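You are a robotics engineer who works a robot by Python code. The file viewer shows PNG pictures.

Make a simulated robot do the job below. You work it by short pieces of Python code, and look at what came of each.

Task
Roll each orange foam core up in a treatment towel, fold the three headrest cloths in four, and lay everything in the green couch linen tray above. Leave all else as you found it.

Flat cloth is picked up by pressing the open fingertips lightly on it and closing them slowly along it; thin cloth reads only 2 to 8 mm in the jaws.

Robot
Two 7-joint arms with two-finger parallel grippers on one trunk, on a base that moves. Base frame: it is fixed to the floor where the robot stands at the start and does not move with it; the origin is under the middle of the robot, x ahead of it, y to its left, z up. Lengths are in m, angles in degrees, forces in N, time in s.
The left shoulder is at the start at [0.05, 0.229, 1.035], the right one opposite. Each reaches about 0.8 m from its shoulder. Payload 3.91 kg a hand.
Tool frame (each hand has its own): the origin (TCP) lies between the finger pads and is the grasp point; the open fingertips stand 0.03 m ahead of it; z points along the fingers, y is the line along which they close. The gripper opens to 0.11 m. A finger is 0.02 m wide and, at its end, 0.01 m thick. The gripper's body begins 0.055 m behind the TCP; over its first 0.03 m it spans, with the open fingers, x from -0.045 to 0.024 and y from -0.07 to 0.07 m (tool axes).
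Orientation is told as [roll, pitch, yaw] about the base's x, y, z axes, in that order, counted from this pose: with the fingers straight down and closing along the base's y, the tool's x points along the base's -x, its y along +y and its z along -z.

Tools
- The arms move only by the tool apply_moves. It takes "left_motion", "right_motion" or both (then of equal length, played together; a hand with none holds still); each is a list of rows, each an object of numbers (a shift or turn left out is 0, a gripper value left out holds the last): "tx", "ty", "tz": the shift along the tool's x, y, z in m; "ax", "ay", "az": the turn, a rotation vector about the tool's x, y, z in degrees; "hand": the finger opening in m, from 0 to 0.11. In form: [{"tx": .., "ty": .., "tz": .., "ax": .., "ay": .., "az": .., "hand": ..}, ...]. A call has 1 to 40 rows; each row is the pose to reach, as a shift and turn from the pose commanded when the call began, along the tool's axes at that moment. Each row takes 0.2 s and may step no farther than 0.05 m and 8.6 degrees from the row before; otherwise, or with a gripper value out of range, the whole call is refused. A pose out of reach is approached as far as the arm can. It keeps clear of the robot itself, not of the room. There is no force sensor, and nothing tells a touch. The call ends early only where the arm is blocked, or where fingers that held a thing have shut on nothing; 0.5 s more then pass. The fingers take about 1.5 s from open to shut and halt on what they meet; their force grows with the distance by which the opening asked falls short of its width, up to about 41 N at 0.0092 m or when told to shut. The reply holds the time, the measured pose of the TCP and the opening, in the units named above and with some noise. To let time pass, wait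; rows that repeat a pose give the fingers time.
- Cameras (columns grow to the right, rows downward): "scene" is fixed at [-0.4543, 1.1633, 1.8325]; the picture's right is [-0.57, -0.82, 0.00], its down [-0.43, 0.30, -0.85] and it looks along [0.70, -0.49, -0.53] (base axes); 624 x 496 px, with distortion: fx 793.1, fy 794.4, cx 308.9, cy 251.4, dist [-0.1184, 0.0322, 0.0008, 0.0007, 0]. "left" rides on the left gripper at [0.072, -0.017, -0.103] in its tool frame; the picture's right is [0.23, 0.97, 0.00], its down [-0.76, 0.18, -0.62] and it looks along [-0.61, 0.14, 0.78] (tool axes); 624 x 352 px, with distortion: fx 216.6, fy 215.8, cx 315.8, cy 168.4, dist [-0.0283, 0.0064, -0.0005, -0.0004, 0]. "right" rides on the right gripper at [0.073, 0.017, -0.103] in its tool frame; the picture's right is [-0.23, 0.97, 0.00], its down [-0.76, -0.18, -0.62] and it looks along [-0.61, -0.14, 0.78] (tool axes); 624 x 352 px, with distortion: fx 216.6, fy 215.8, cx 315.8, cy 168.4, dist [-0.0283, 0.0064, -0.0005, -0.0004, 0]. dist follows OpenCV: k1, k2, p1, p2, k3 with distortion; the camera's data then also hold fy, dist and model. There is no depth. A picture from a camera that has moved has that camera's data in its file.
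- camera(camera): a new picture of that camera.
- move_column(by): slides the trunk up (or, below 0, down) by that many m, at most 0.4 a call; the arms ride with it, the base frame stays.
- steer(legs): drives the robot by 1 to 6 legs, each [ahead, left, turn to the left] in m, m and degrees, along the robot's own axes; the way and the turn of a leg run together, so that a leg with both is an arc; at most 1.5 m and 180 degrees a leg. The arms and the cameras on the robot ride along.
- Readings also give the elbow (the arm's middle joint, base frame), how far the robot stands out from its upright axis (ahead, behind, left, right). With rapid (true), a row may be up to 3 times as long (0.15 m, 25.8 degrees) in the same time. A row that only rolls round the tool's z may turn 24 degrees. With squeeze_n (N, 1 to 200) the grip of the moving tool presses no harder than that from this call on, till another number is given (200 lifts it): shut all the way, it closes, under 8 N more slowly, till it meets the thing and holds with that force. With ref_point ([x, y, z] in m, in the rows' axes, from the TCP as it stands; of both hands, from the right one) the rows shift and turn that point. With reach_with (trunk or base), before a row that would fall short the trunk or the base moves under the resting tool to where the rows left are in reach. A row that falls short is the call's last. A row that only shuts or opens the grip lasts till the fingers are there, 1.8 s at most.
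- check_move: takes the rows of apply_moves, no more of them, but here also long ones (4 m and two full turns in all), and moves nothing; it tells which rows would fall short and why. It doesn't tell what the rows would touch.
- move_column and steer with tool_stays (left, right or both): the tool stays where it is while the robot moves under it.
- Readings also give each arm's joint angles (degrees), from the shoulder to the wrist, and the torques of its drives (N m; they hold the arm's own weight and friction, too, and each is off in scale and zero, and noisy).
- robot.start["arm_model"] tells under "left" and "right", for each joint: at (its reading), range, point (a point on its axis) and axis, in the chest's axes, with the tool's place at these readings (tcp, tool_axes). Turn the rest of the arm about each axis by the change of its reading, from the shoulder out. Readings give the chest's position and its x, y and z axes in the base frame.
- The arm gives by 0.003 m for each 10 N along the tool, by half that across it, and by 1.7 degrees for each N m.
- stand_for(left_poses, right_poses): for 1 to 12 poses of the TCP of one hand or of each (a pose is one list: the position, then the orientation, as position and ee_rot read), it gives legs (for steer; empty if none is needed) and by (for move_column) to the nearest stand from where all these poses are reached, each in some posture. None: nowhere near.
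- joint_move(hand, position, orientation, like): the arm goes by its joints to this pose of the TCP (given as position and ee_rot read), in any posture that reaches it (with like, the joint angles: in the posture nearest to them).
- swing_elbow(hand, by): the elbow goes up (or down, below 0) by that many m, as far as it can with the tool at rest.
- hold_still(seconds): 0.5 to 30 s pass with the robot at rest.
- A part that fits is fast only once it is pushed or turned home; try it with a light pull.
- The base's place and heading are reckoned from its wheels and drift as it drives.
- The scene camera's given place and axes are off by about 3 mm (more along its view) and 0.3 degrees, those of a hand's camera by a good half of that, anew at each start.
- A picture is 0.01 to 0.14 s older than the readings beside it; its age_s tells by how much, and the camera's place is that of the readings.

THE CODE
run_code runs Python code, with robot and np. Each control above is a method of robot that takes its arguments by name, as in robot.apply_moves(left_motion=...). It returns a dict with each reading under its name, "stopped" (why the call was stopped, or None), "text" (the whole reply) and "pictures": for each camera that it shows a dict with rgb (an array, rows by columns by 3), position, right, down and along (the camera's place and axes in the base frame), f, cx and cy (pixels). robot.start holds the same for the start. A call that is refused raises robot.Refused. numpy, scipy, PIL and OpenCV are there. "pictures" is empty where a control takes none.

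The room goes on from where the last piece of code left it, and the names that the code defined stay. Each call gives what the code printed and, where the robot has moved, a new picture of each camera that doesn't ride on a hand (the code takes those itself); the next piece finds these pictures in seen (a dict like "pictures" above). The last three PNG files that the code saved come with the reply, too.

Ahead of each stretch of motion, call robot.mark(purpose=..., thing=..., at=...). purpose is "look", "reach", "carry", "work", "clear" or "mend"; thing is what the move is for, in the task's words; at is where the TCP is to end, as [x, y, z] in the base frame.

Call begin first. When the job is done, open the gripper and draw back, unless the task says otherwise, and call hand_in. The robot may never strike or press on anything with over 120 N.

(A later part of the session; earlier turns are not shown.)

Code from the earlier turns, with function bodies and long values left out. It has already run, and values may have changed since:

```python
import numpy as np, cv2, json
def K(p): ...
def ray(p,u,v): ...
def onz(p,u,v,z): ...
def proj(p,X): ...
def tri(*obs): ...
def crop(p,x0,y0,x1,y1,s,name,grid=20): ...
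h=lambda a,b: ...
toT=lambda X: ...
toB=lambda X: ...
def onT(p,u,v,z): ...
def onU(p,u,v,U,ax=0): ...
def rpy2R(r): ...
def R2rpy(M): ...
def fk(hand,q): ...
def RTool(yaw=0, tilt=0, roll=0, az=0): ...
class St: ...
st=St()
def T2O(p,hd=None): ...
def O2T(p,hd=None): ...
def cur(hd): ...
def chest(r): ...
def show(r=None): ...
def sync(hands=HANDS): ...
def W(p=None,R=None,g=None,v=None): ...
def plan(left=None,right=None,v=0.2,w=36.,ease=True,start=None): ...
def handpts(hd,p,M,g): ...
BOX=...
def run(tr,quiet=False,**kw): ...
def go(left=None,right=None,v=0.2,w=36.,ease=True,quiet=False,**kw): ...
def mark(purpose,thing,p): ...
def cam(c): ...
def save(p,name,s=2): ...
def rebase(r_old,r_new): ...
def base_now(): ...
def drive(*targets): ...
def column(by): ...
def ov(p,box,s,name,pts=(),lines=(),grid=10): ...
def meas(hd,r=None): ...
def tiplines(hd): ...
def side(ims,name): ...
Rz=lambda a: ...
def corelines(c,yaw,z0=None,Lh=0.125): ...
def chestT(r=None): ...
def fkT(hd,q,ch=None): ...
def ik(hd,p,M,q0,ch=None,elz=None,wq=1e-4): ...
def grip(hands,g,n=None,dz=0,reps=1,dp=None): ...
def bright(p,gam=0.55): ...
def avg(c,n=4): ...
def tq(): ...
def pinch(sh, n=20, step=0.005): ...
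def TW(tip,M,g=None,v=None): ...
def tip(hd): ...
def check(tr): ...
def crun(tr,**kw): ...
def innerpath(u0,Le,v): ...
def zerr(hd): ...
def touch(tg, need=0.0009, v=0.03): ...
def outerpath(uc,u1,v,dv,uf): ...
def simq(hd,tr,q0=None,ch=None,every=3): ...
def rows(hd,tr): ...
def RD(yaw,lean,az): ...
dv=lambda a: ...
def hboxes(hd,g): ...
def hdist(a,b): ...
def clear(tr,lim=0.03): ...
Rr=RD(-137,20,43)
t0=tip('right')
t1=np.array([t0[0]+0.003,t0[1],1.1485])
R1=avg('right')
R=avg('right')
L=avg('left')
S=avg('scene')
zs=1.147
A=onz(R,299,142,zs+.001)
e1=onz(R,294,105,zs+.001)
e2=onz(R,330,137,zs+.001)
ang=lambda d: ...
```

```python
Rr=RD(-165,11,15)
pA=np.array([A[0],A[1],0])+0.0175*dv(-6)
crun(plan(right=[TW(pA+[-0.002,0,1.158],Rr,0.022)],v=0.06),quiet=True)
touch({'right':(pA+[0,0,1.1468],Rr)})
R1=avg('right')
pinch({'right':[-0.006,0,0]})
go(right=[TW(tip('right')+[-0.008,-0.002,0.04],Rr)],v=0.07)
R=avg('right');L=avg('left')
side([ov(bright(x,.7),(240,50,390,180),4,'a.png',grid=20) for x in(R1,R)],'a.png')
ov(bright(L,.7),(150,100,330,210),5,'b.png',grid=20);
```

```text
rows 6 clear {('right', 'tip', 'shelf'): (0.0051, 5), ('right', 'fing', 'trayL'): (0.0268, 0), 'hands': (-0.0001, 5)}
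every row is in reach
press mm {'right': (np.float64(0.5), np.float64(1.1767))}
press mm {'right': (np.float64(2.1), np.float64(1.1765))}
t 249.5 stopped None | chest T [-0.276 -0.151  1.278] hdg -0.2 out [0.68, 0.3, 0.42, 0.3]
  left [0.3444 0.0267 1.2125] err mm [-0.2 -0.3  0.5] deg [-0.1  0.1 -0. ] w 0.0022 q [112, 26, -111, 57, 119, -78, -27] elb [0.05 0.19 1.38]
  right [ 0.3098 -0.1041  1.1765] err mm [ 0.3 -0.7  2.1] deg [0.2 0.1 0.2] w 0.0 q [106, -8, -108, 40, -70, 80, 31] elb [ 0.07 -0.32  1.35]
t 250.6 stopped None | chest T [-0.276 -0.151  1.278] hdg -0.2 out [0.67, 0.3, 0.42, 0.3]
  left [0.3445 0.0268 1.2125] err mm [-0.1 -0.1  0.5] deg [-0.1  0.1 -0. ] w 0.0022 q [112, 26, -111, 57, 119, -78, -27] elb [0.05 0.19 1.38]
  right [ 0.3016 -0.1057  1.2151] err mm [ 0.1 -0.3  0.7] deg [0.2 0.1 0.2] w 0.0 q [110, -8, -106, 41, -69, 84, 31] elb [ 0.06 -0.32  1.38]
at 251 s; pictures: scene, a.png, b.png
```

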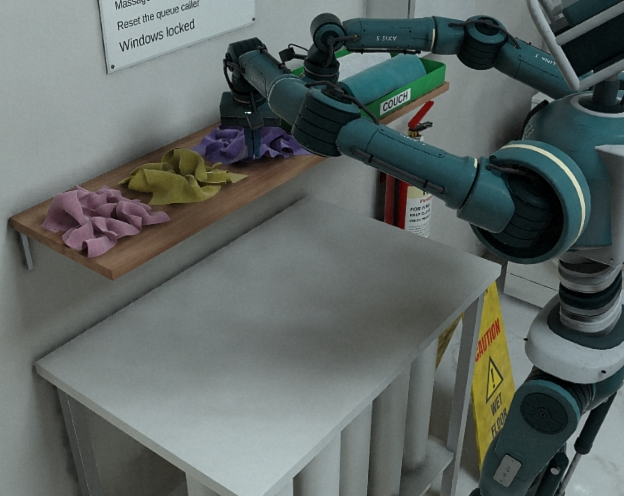

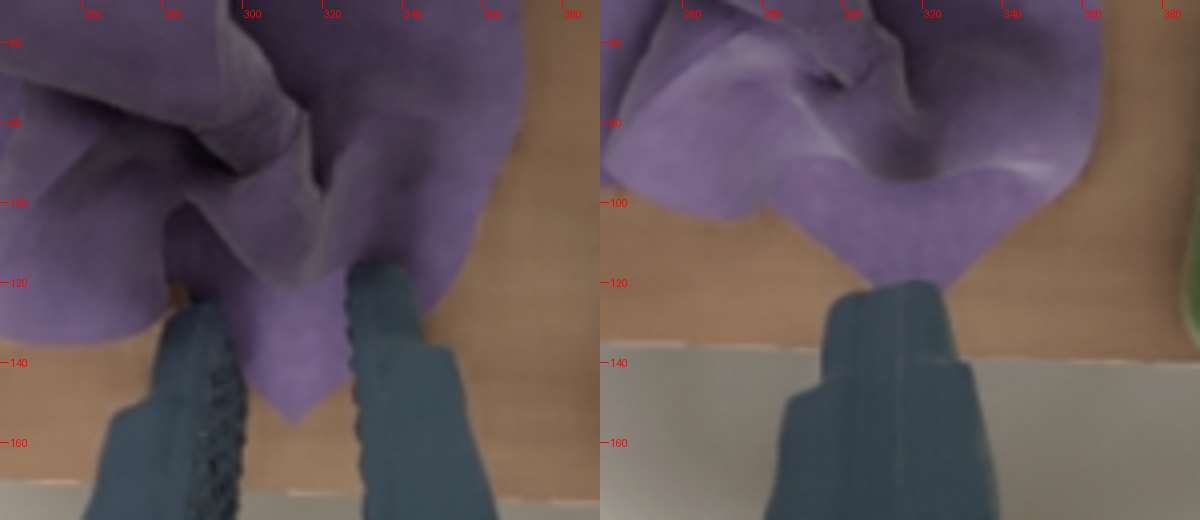

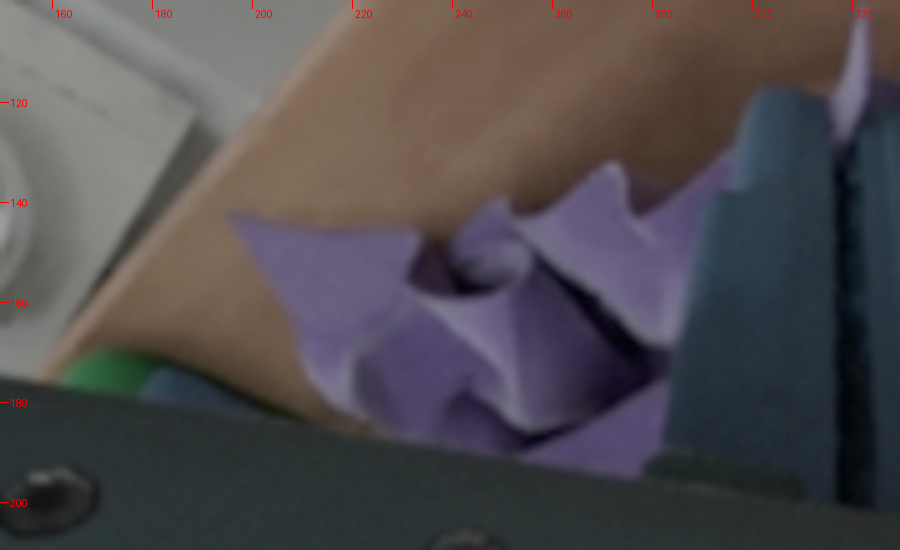

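```python
def crun(tr,hmin=0.008,**kw):
    if not check(tr): raise RuntimeError('not in reach')
    if clear(tr).get('hands',(1,))[0]<hmin: raise RuntimeError('hands too close')
    return run(tr,**kw)
# corner from its two visible edges
def isect(a,b,c,d):
    t=np.linalg.solve(np.array([b[:2]-a[:2],c[:2]-d[:2]]).T,c[:2]-a[:2]); return a+t[0]*(b-a)
z=zs+.001
a,b,c,d=[onz(R,*q,z) for q in((283,101),(307,121),(350,99),(327,122))]
A=isect(a,b,c,d); bis=ang((a-b)/np.linalg.norm(a-b)+(c-d)/np.linalg.norm(c-d)); print(A,bis,'ridge',onz(R,315,95,zs+.015))
Rr=RD(-165,11,15); Rl=RD(-55,25,-60)
pA=np.array([A[0],A[1],0])+0.024*dv(bis)
tr=plan(left=[TW(tip('left')+[0,0.008,0.005],Rl)],right=[TW(pA+[-0.003,0,1.160],Rr,0.028)],v=0.06)
crun(tr,quiet=True)
print(clear(plan(right=[TW(pA+[0,0,1.146],Rr)])))
touch({'right':(pA+[0,0,1.1458],Rr)})
R1=avg('right'); ov(bright(R1,.7),(240,50,390,180),5,'a.png',grid=20);
```

```text
[ 0.2971 -0.1055  1.148 ] 5.5722521240149865 ridge [ 0.3291 -0.1019  1.162 ]
rows 4 clear {('left', 'tip', 'shelf'): (0.0299, 0), ('right', 'tip', 'shelf'): (0.0071, 3), 'hands': (0.0069, 0)}
every row is in reach
Traceback (most recent call last):
  File "code85", line 15, in <module>
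    crun(tr,quiet=True)
    ~~~~^^^^^^^^^^^^^^^
  File "code85", line 4, in crun
    if clear(tr).get('hands',(1,))[0]<hmin: raise RuntimeError('hands too close')
                                            ^^^^^^^^^^^^^^^^^^^^^^^^^^^^^^^^^^^^^
RuntimeError: hands too close
at 251 s; pictures: scene
```

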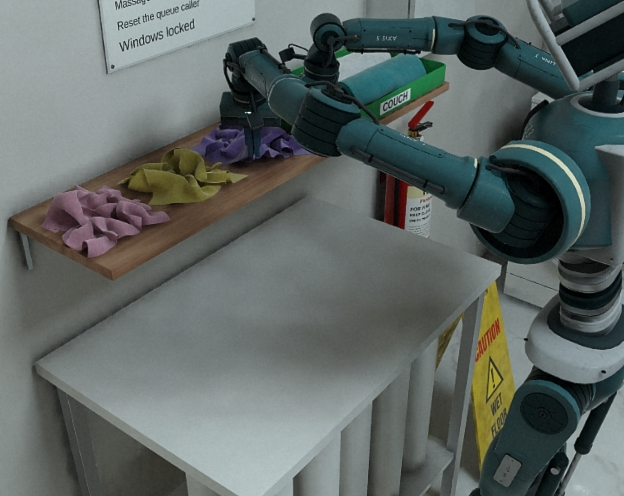

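```python
Rr=RD(-168,10,12)
pA=np.array([A[0],A[1],0])+0.0255*dv(bis)
tr=plan(left=[TW(tip('left')+[0,0.008,0.005],Rl),W()],right=[TW(pA+[-0.009,0,1.158],Rr,0.023),TW(pA+[-0.001,0,1.1535],Rr,v=0.03)],v=0.06)
crun(tr,hmin=0.004,quiet=True)
touch({'right':(pA+[0,0,1.1455],Rr)})
R1=avg('right'); ov(bright(R1,.7),(240,50,390,180),5,'a.png',grid=20);
```

```text
rows 5 clear {('right', 'tip', 'shelf'): (0.0008, 4), ('right', 'fing', 'shelf'): (0.03, 4), 'hands': (0.0079, 0)}
every row is in reach
press mm {'right': (np.float64(1.6), np.float64(1.1766))}
at 253 s; pictures: scene, a.png
```

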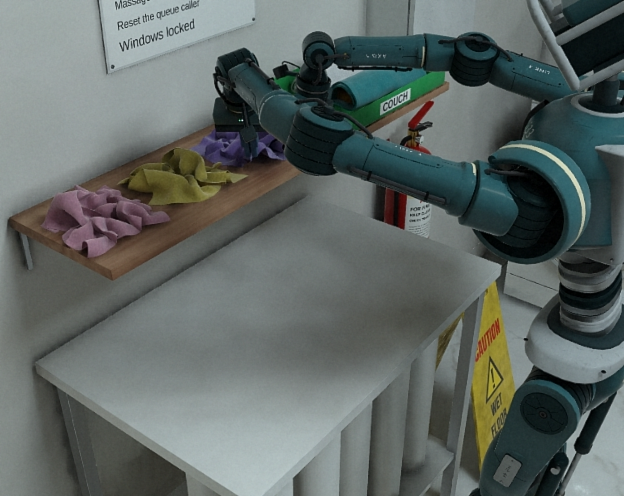

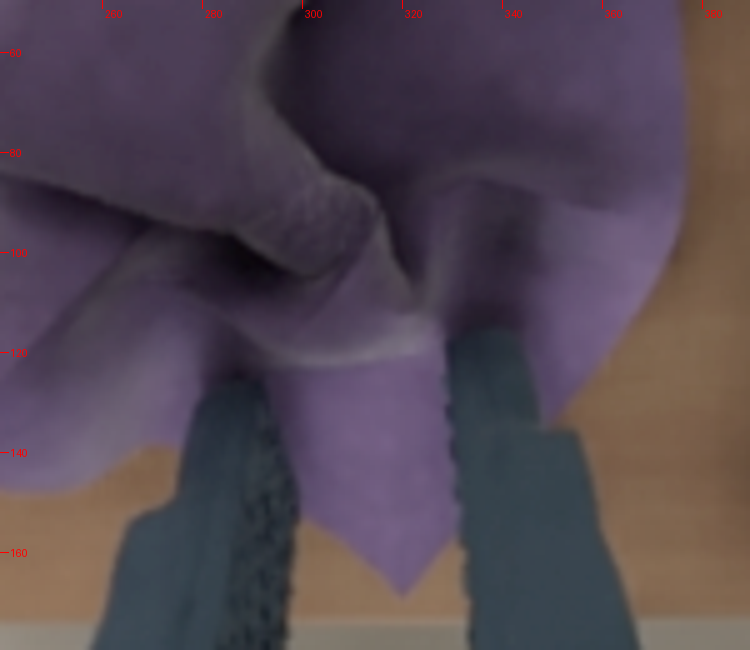

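```python
pinch({'right':[-0.005,0,0]},step=0.004)
R1=avg('right')
if st.r['right_grip_width']>0.001: go(right=[TW(tip('right')+[-0.008,-0.002,0.04],Rr)],v=0.07)
R=avg('right');L=avg('left')
side([ov(bright(x,.7),(240,50,390,180),4,'a.png',grid=20) for x in(R1,R)],'a.png')
```

```text
t 265.0 stopped None | chest T [-0.276 -0.151  1.278] hdg -0.2 out [0.68, 0.3, 0.45, 0.3]
  left [0.3424 0.0398 1.2157] err mm [-0.3  0.2  0.5] deg [ 0.4  0.1 -0.1] w 0.0022 q [111, 34, -107, 63, 121, -72, -29] elb [0.03 0.23 1.37]
  right [ 0.3129 -0.1045  1.1769] err mm [ 0.4 -0.4  1.9] deg [ 0.1 -0.3  0.1] w 0.0 q [105, -10, -108, 36, -70, 82, 32] elb [ 0.07 -0.31  1.35]
at 265 s; pictures: scene, a.png
```

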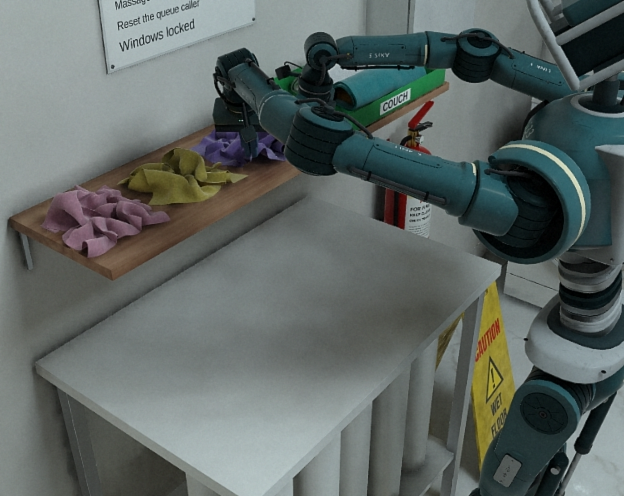

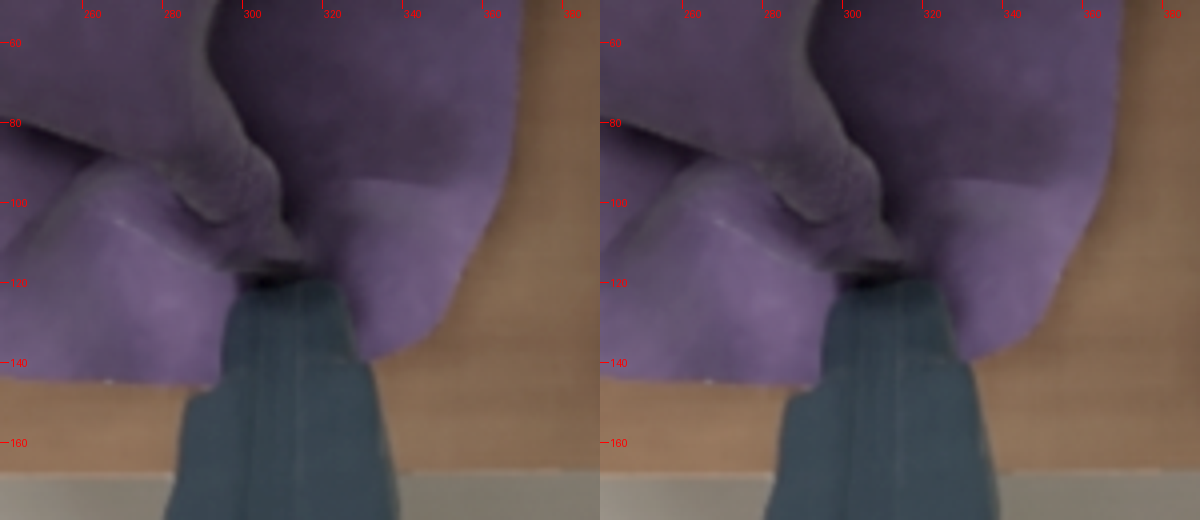

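```python
def drive(*targets,stay=None):
    c,hd0=base_now(); c=c[:2]; legs=[]
    for u,v,hd in targets:
        d=np.array([u,v])-c; a=np.radians(hd0); t=np.radians(hd-hd0)
        d=np.array([[np.cos(a),np.sin(a)],[-np.sin(a),np.cos(a)]])@d
        if abs(t)>1e-3:
            V=np.array([[np.sin(t),-(1-np.cos(t))],[1-np.cos(t),np.sin(t)]])/t; d=np.linalg.solve(V,d)
        legs.append([float(d[0]),float(d[1]),float(np.degrees(t)) if abs(t)>1e-3 else 0.0]); c=np.array([u,v]);hd0=hd
    old=st.r; r=robot.steer(legs=legs,**({'tool_stays':stay} if stay else {})); st.r=r; sync(); print('legs',np.round(legs,3).tolist()); show()
    if r['stopped']: raise RuntimeError('base stopped')
mark('mend','headrest cloth',[0.315,-0.108,1.21])
go(right=[TW(tip('right')+[0,-0.004,0.035],Rr,0.028)],v=0.08,quiet=True)
drive((-0.276,-0.10,7),stay='both')
R=avg('right');L=avg('left')
side([ov(bright(R,.7),(220,30,400,170),4,'a.png',grid=20),ov(bright(L,.7),(150,100,330,210),4,'a.png',grid=20)],'a.png')
```

```text
legs [[0.003, 0.051, 7.205]]
t 268.3 stopped None | chest T [-0.276 -0.101  1.278] hdg 7.2 out [0.68, 0.3, 0.36, 0.35]
  left [0.3412 0.0411 1.2159] err mm [0. 0. 0.] deg [-0. -0. -0.] w 0.0022 q [108, 15, -105, 51, 123, -72, -29] elb [0.03 0.23 1.36]
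  right [ 0.3126 -0.1067  1.2104] err mm [0. 0. 0.] deg [ 0. -0.  0.] w 0.0277 q [113, 13, -110, 60, -70, 81, 39] elb [ 0.09 -0.34  1.39]
at 268 s; pictures: scene, a.png
```

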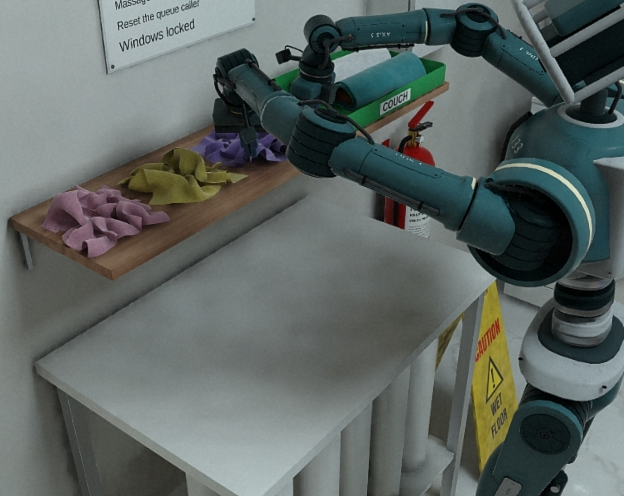

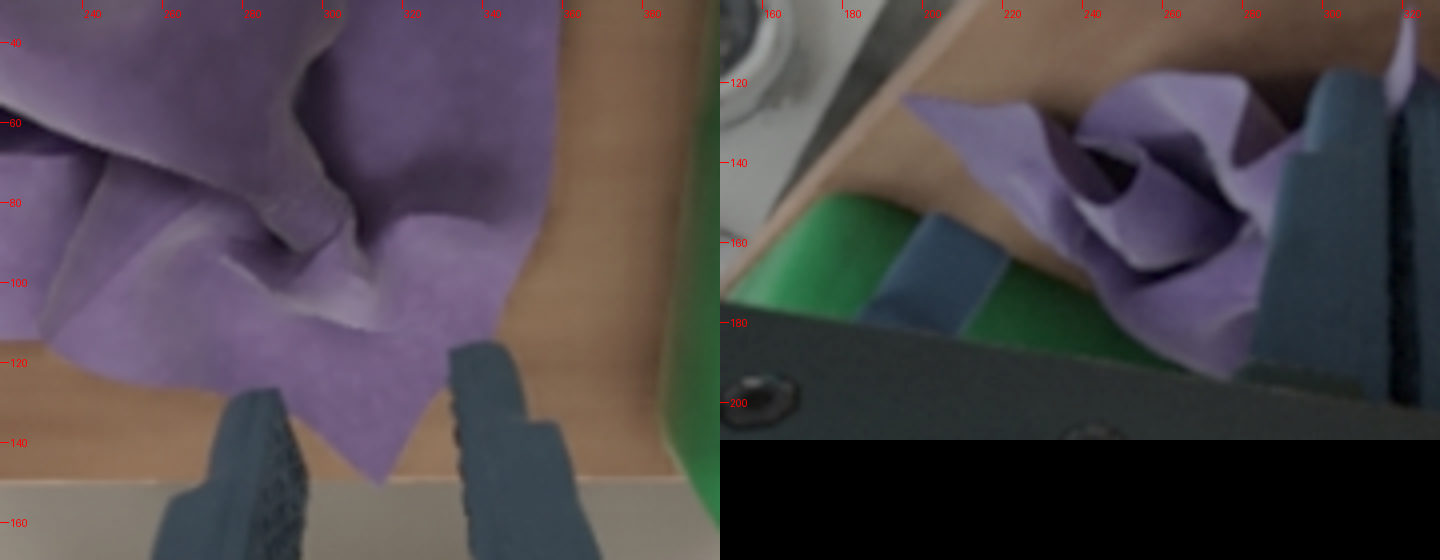

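```python
print('edge R',onz(R,250,149.5,zs),onz(R,380,148.5,zs),'edge L',onz(L,152,169,zs),onz(L,200,113,zs))
for hh in (0.001,0.006,0.012): print(hh,onz(R,315,151,zs+hh),onz(L,195,123,zs+hh))
print([onz(R,*q,zs+.002)[:2] for q in((293,132),(270,127),(330,127),(343,112))],'ridge',[onz(R,308,112,zs+hh) for hh in(.008,.016)])
ov(bright(R,.8),(260,80,360,160),10,'a.png',grid=10);
```

```text
edge R [ 0.2904 -0.045   1.147 ] [ 0.2928 -0.1611  1.147 ] edge L [ 0.2999 -0.3225  1.147 ] [ 0.2956 -0.0877  1.147 ]
0.001 [ 0.2901 -0.1039  1.148 ] [ 0.2985 -0.1085  1.148 ]
0.006 [ 0.2923 -0.1041  1.153 ] [ 0.2973 -0.0997  1.153 ]
0.012 [ 0.295  -0.1044  1.159 ] [ 0.2958 -0.0892  1.159 ]
[array([ 0.308 , -0.0854]), array([ 0.3122, -0.0661]), array([ 0.3126, -0.1166]), array([ 0.3252, -0.1268])] ridge [array([ 0.3265, -0.099 ,  1.155 ]), array([ 0.3285, -0.0996,  1.163 ])]
at 268 s; pictures: a.png
```

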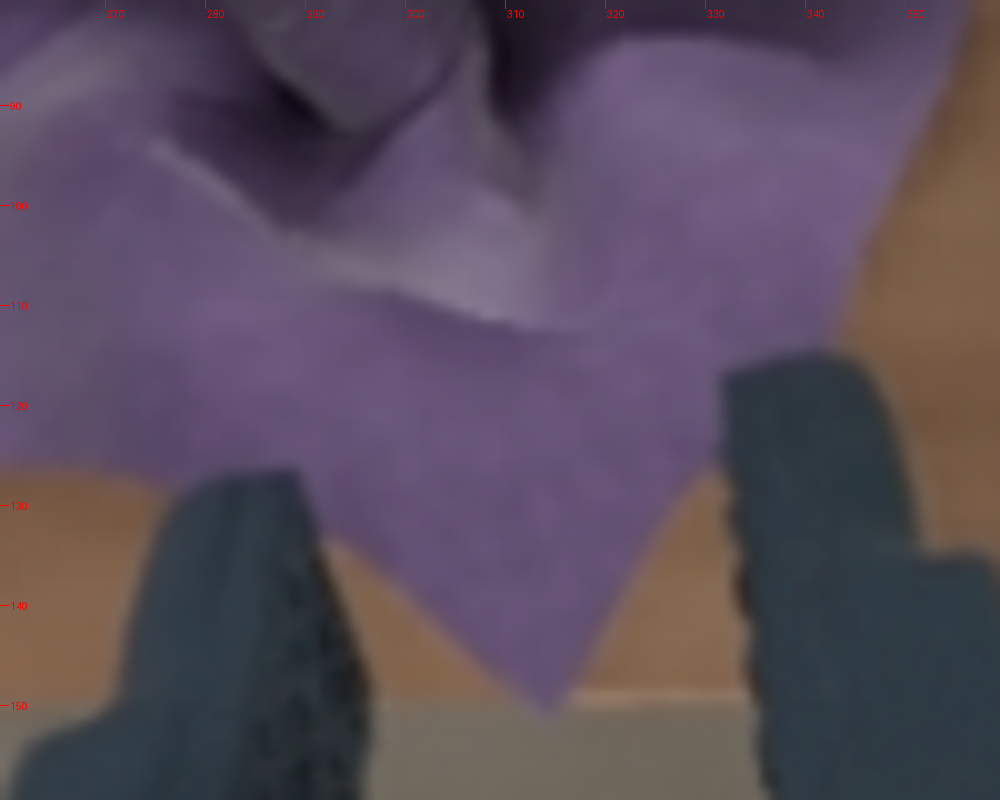

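```python
Rr=RD(-172,0,0); pA=np.array([0.316,-0.1003,0])
crun(plan(right=[TW(pA+[-0.002,0,1.156],Rr,0.027)],v=0.06),hmin=0.003,quiet=True)
touch({'right':(pA+[0,0,1.1445],Rr)},need=0.0013)
R1=avg('right')
pinch({'right':[-0.0065,0,0]},step=0.0055)
R2=avg('right')
side([ov(bright(x,.7),(240,50,390,180),4,'a.png',grid=20) for x in(R1,R2)],'a.png')
```

```text
rows 4 clear {('right', 'tip', 'shelf'): (0.005, 3), 'hands': (0.0196, 3)}
every row is in reach
press mm {'right': (np.float64(1.5), np.float64(1.176))}
t 272.3 stopped None | chest T [-0.277 -0.101  1.278] hdg 7.2 out [0.7, 0.3, 0.36, 0.32]
  left [0.3412 0.0411 1.216 ] err mm [-0.1  0.   0.1] deg [-0. -0. -0.] w 0.0022 q [108, 15, -105, 51, 123, -72, -29] elb [0.03 0.23 1.36]
  right [ 0.3093 -0.1006  1.1759] err mm [-0.2 -0.3  1.4] deg [ 0.1 -0.1  0.3] w 0.0018 q [107, 7, -110, 48, -65, 88, 37] elb [ 0.1  -0.3   1.36]
at 272 s; pictures: scene, a.png
```

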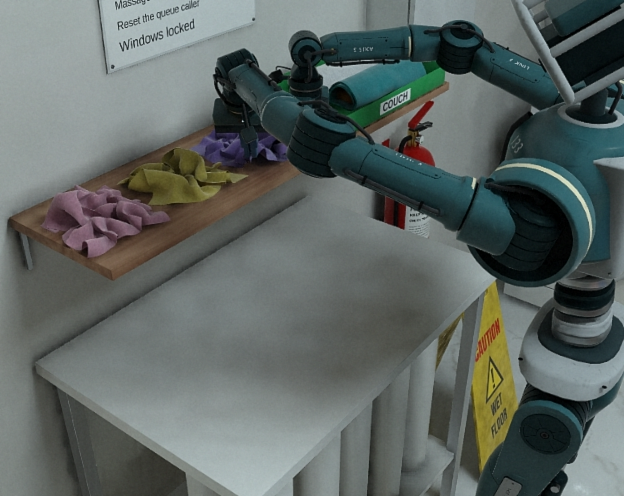

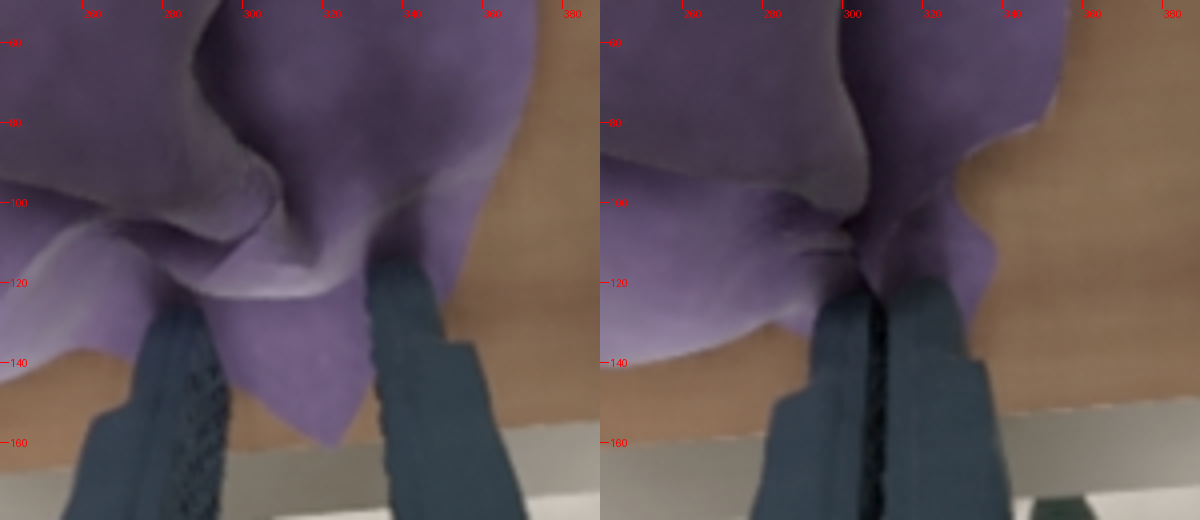

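```python
tr=plan(left=[TW([0.32,0.025,1.20],RD(-54,20,-55)),TW([0.22,0.025,1.215],RD(-53,12,-45)),TW([0.11,0.035,1.205],RD(-52,8,-45))],
        right=[TW([0.295,-0.115,1.185],RD(-162,6,30)),TW([0.22,-0.16,1.215],RD(-145,10,45)),TW([0.11,-0.185,1.205],RD(-135,8,45))],v=0.1)
mark('carry','headrest cloth',[0.105,0.04,1.235])
crun(tr)
S=avg('scene');R=avg('right');L=avg('left')
ov(bright(L,.7),(0,0,624,260),2,'a.png',grid=50);ov(bright(R,.7),(0,0,624,260),2,'b.png',grid=50)
ov(bright(S,.8),(230,110,480,380),4,'c.png',grid=20,lines=tiplines('left')+tiplines('right'));
```

```text
rows 14 clear {('right', 'tip', 'shelf'): (0.0037, 0), 'hands': (0.0196, 0)}
every row is in reach
t 275.6 stopped None | chest T [-0.276 -0.101  1.278] hdg 7.2 out [0.46, 0.3, 0.45, 0.5]
  left [0.107  0.0377 1.2343] err mm [-0.1 -0.3 -0.4] deg [0.1 0.1 0.1] w 0.0022 q [131, 33, -110, 111, 120, -75, 10] elb [-0.07  0.31  1.45]
  right [ 0.1064 -0.1886  1.2347] err mm [-0.6 -0.6 -0. ] deg [-0.1  0.  -0. ] w 0.0018 q [125, 44, -103, 117, -66, 83, 33] elb [ 0.02 -0.5   1.41]
at 276 s; pictures: scene, a.png, b.png, c.png
```

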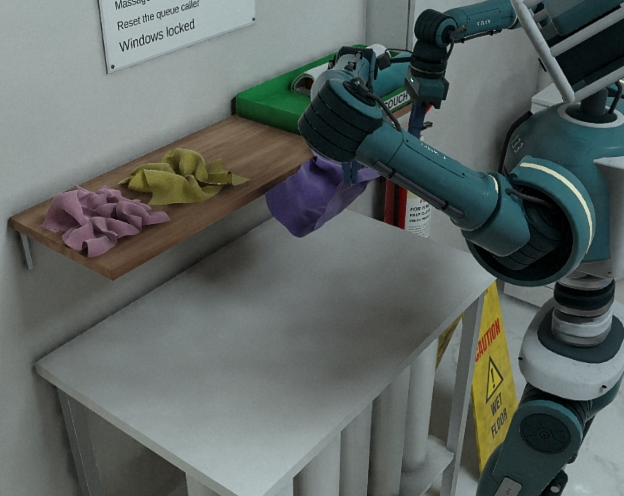

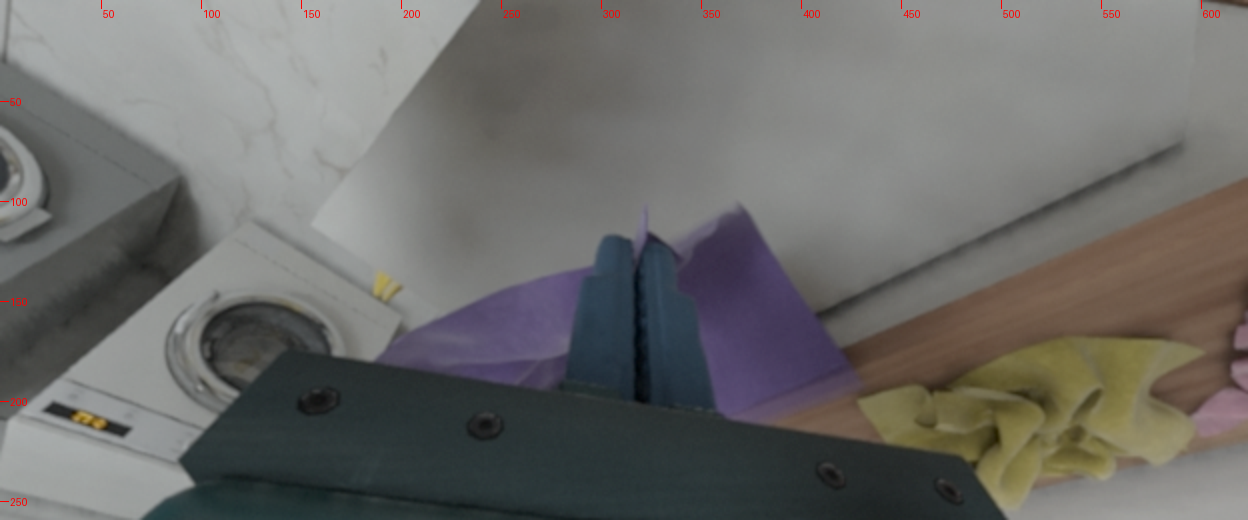

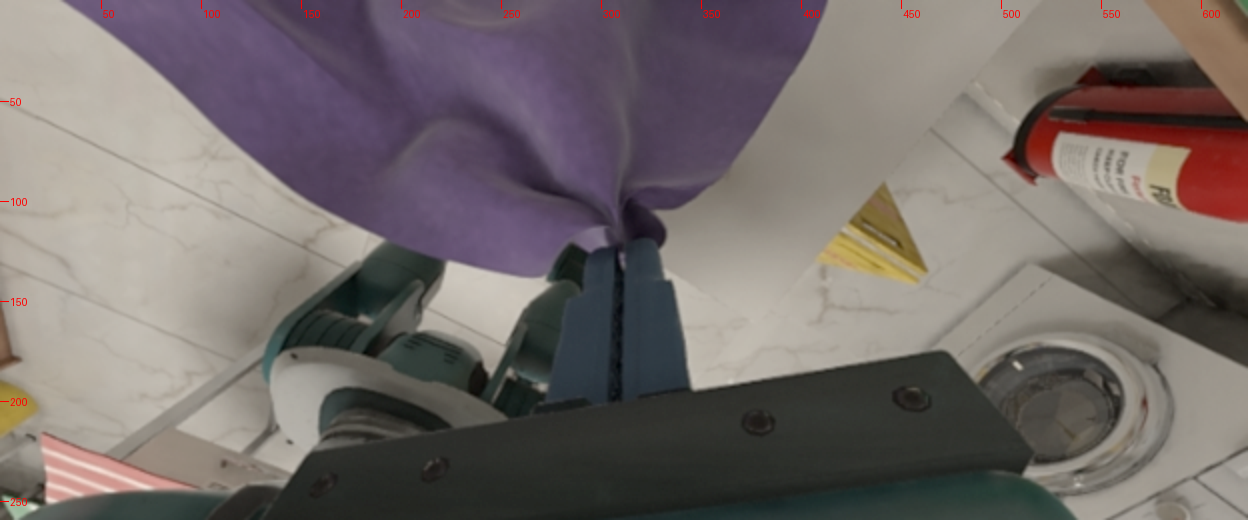

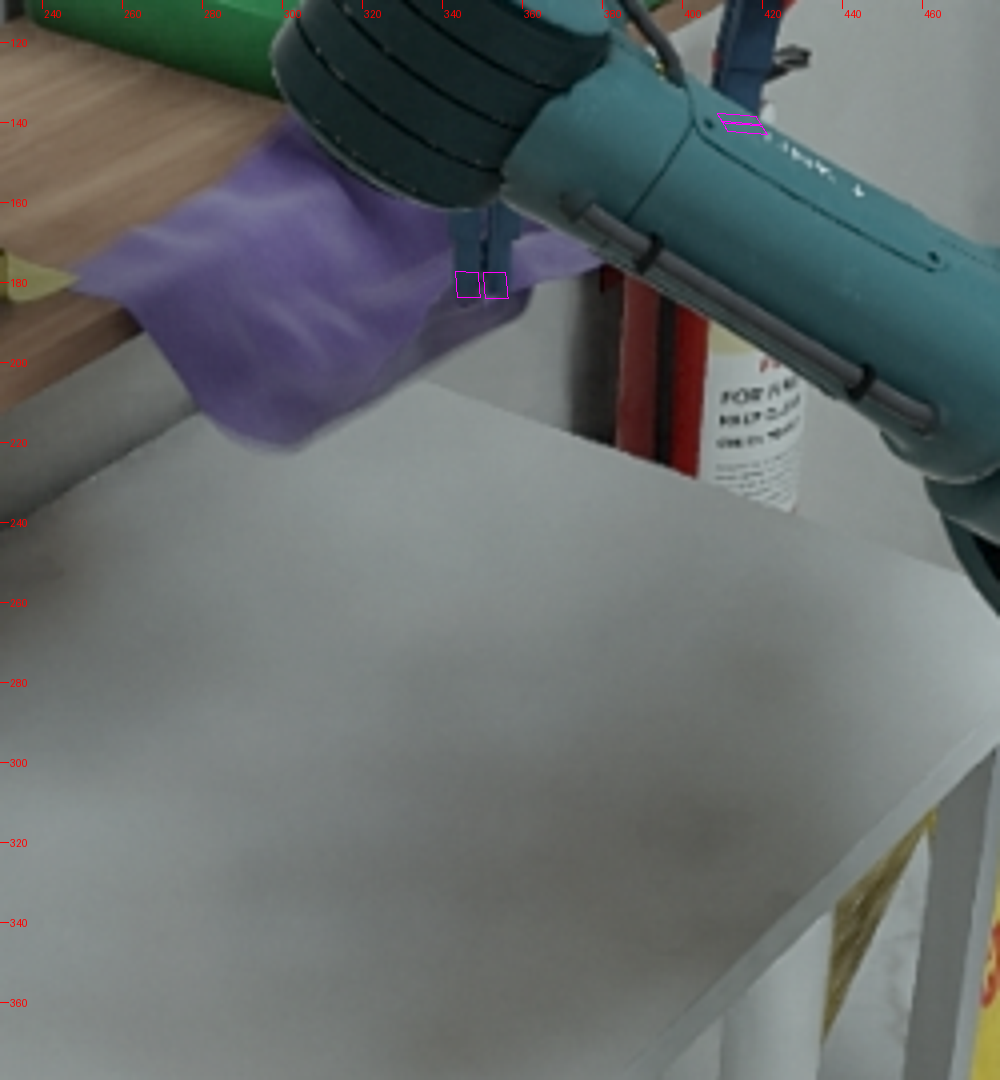

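```python
show()
S=avg('scene');L=cam('left');R=cam('right')
save(S,'a.png');
side([bright(L,0.7),bright(R,0.7)],'b.png') if False else None
```

```text
t 275.6 stopped None | chest T [-0.276 -0.101  1.278] hdg 7.2 out [0.46, 0.3, 0.45, 0.5]
  left [0.107  0.0377 1.2343] err mm [-0.1 -0.3 -0.4] deg [0.1 0.1 0.1] w 0.0022 q [131, 33, -110, 111, 120, -75, 10] elb [-0.07  0.31  1.45]
  right [ 0.1064 -0.1886  1.2347] err mm [-0.6 -0.6 -0. ] deg [-0.1  0.  -0. ] w 0.0018 q [125, 44, -103, 117, -66, 83, 33] elb [ 0.02 -0.5   1.41]
at 279 s; pictures: a.png
```

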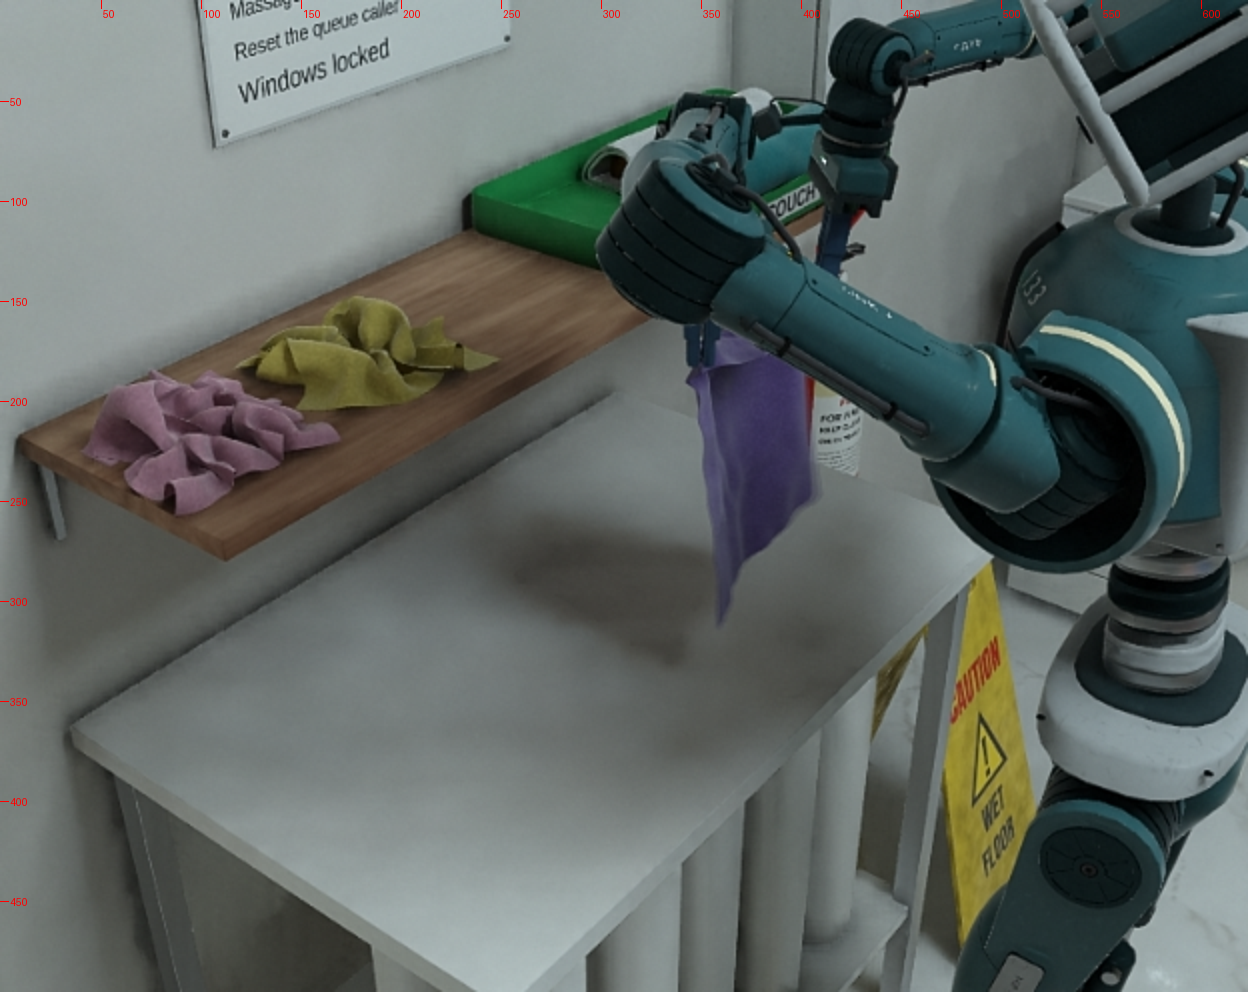

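```python
S=avg('scene');L=avg('left');R=avg('right')
ov(S,(320,140,440,330),6,'a.png')
save(bright(L,0.7),'b.png');save(bright(R,0.7),'c.png')
```

```text
at 281 s; pictures: a.png, b.png, c.png
```

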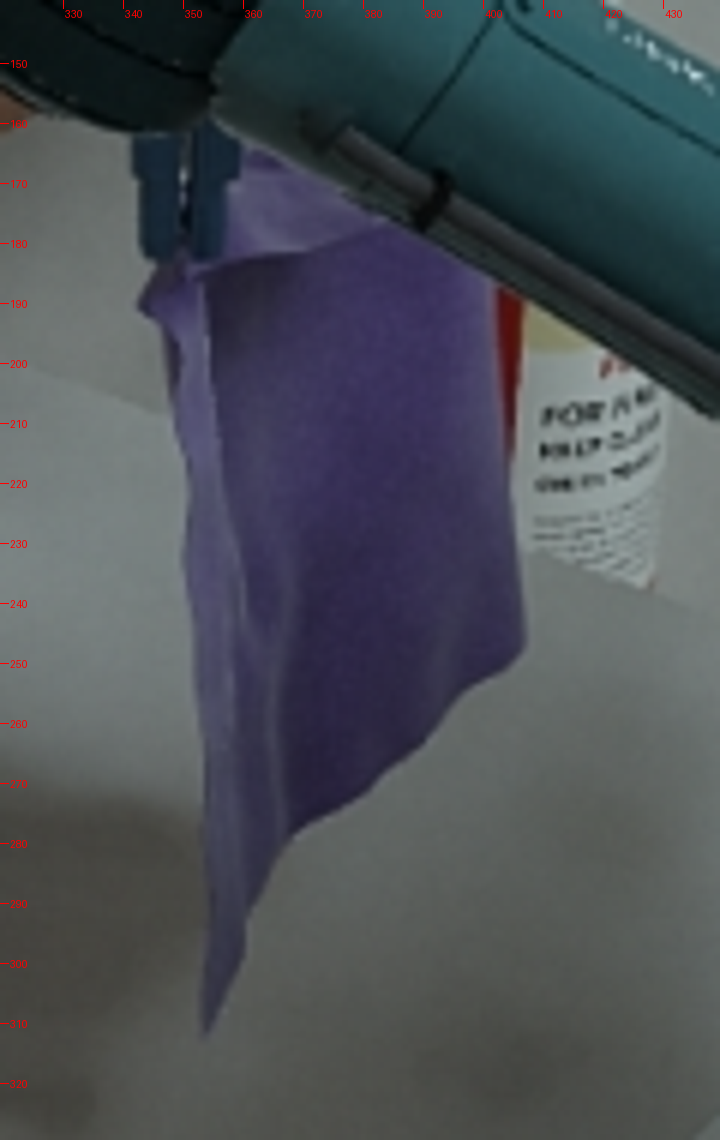

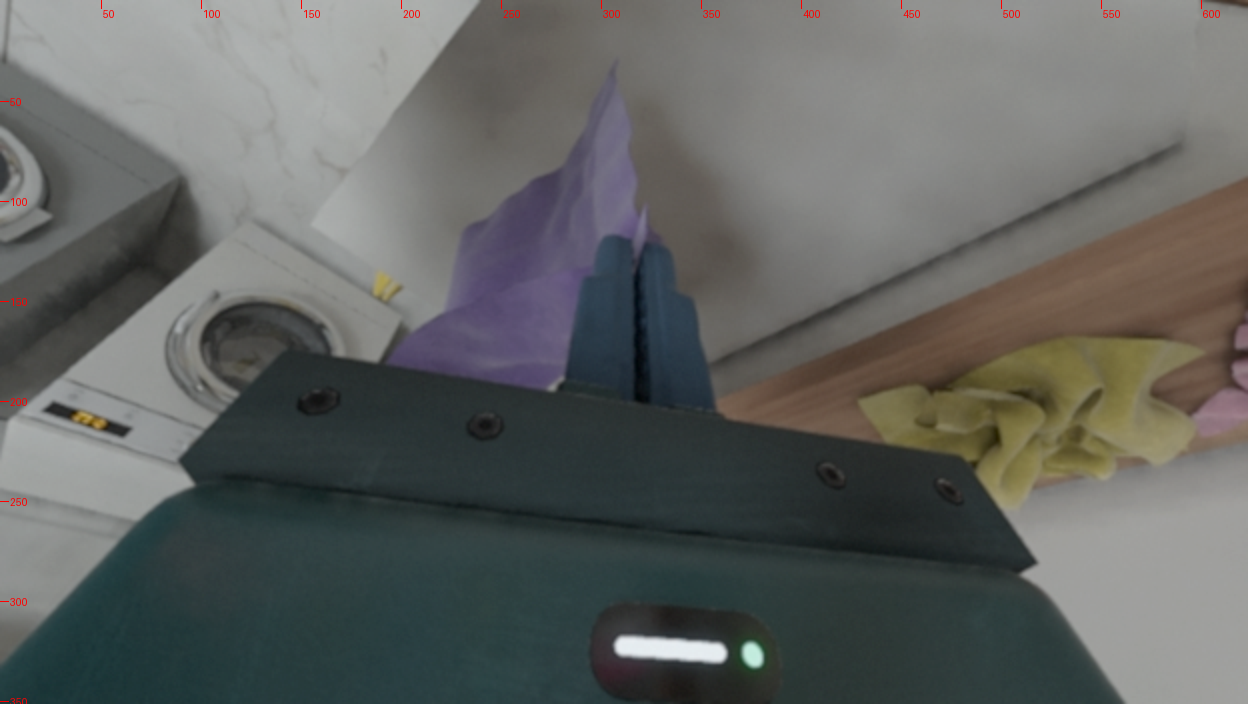

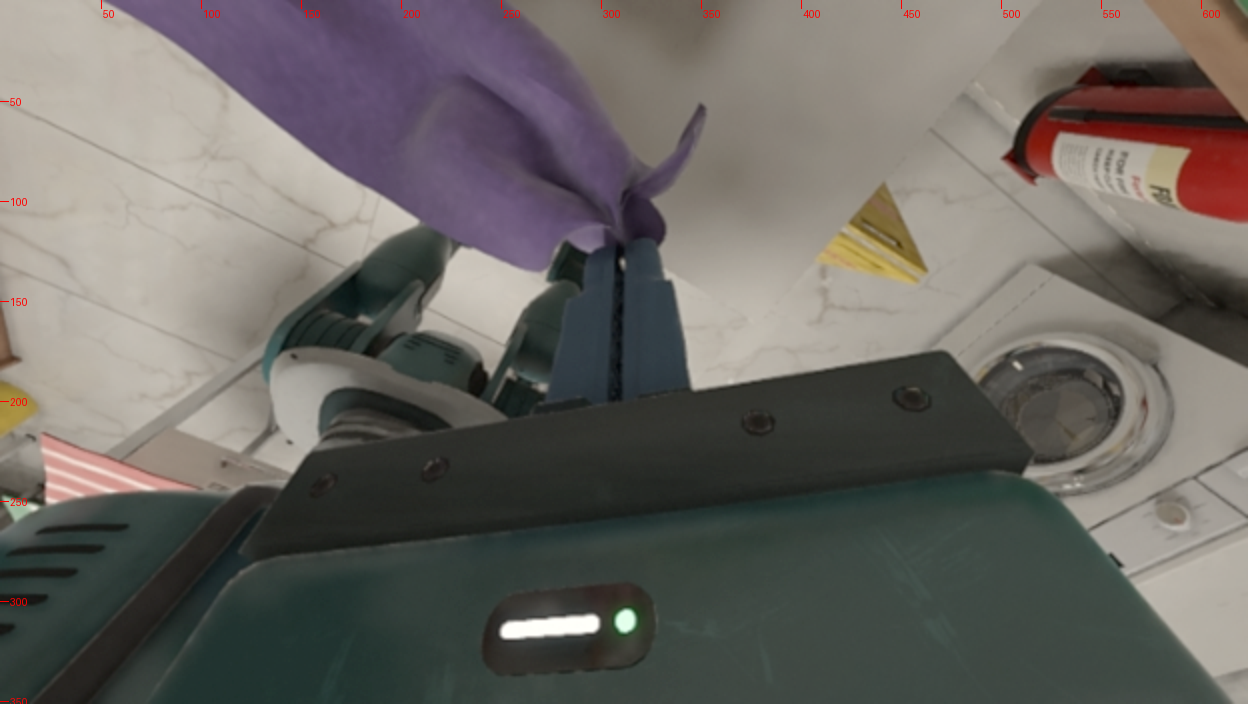

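```python
a=tri((S,353.3,312),(L,307.3,30)); b=tri((S,406.5,247.5),(L,231,113)); print(a,b, np.linalg.norm(a[0]-b[0]))
print(tip('left'),tip('right'), np.linalg.norm(a[0]-tip('left')), np.linalg.norm(b[0]-tip('right')))
print(tri((S,342.5,190),(L,321.5,102)))
print(tri((S,367,279),(L,279,84)))
print(BOX)
```

```text
(array([0.105 , 0.0155, 0.9112]), [0.0004, 0.0004]) (array([ 0.1112, -0.1849,  0.9597]), [0.0009, 0.0009]) 0.20627857377827685
[0.11  0.035 1.205] [ 0.11  -0.185  1.205] 0.294488862268168 0.2453029555468096
(array([0.1061, 0.0507, 1.1919]), [0.0068, 0.0068])
(array([ 0.1394, -0.084 ,  0.9223]), [0.0011, 0.0011])
{'table': ([0, -0.445, 0.8], [0.575, 0.45, 0.829]), 'shelf': ([0.29, -0.665, 1.126], [0.58, 0.435, 1.151]), 'wall': ([0.576, -2, 0], [1, 2, 3]), 'trayF': ([0.298, -0.66, 1.15], [0.305, -0.17, 1.197]), 'trayL': ([0.298, -0.177, 1.15], [0.572, -0.17, 1.197]), 'trayR': ([0.298, -0.665, 1.15], [0.572, -0.655, 1.197])}
at 281 s; pictures: none, as the robot has not moved
```

```python
for z in (1.19,1.15,1.1,1.05,1.0,0.95,0.91): 
    X=onz(R,351,52,z); print(X.round(3), proj(S,[X]).round(0), proj(L,[X]).round(0))
print(proj(R,[a[0],b[0],tip('right'),tip('left')]).round(0))
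ov(bright(R,0.7),(230,20,400,160),7,'a.png')
ov(bright(L,0.7),(180,20,350,200),6,'b.png')
```

```text
[ 0.164 -0.178  1.19 ] [[389. 142.]] [[218. 231.]]
[ 0.165 -0.183  1.15 ] [[389. 159.]] [[225. 207.]]
[ 0.166 -0.189  1.1  ] [[389. 180.]] [[233. 183.]]
[ 0.168 -0.195  1.05 ] [[388. 200.]] [[239. 164.]]
[ 0.169 -0.201  1.   ] [[388. 220.]] [[244. 148.]]
[ 0.171 -0.207  0.95 ] [[388. 239.]] [[249. 135.]]
[ 0.172 -0.211  0.91 ] [[388. 253.]] [[252. 125.]]
[[ 217.    9.]
 [ 320.   78.]
 [ 315.  133.]
 [-135. -138.]]
at 281 s; pictures: a.png, b.png
```

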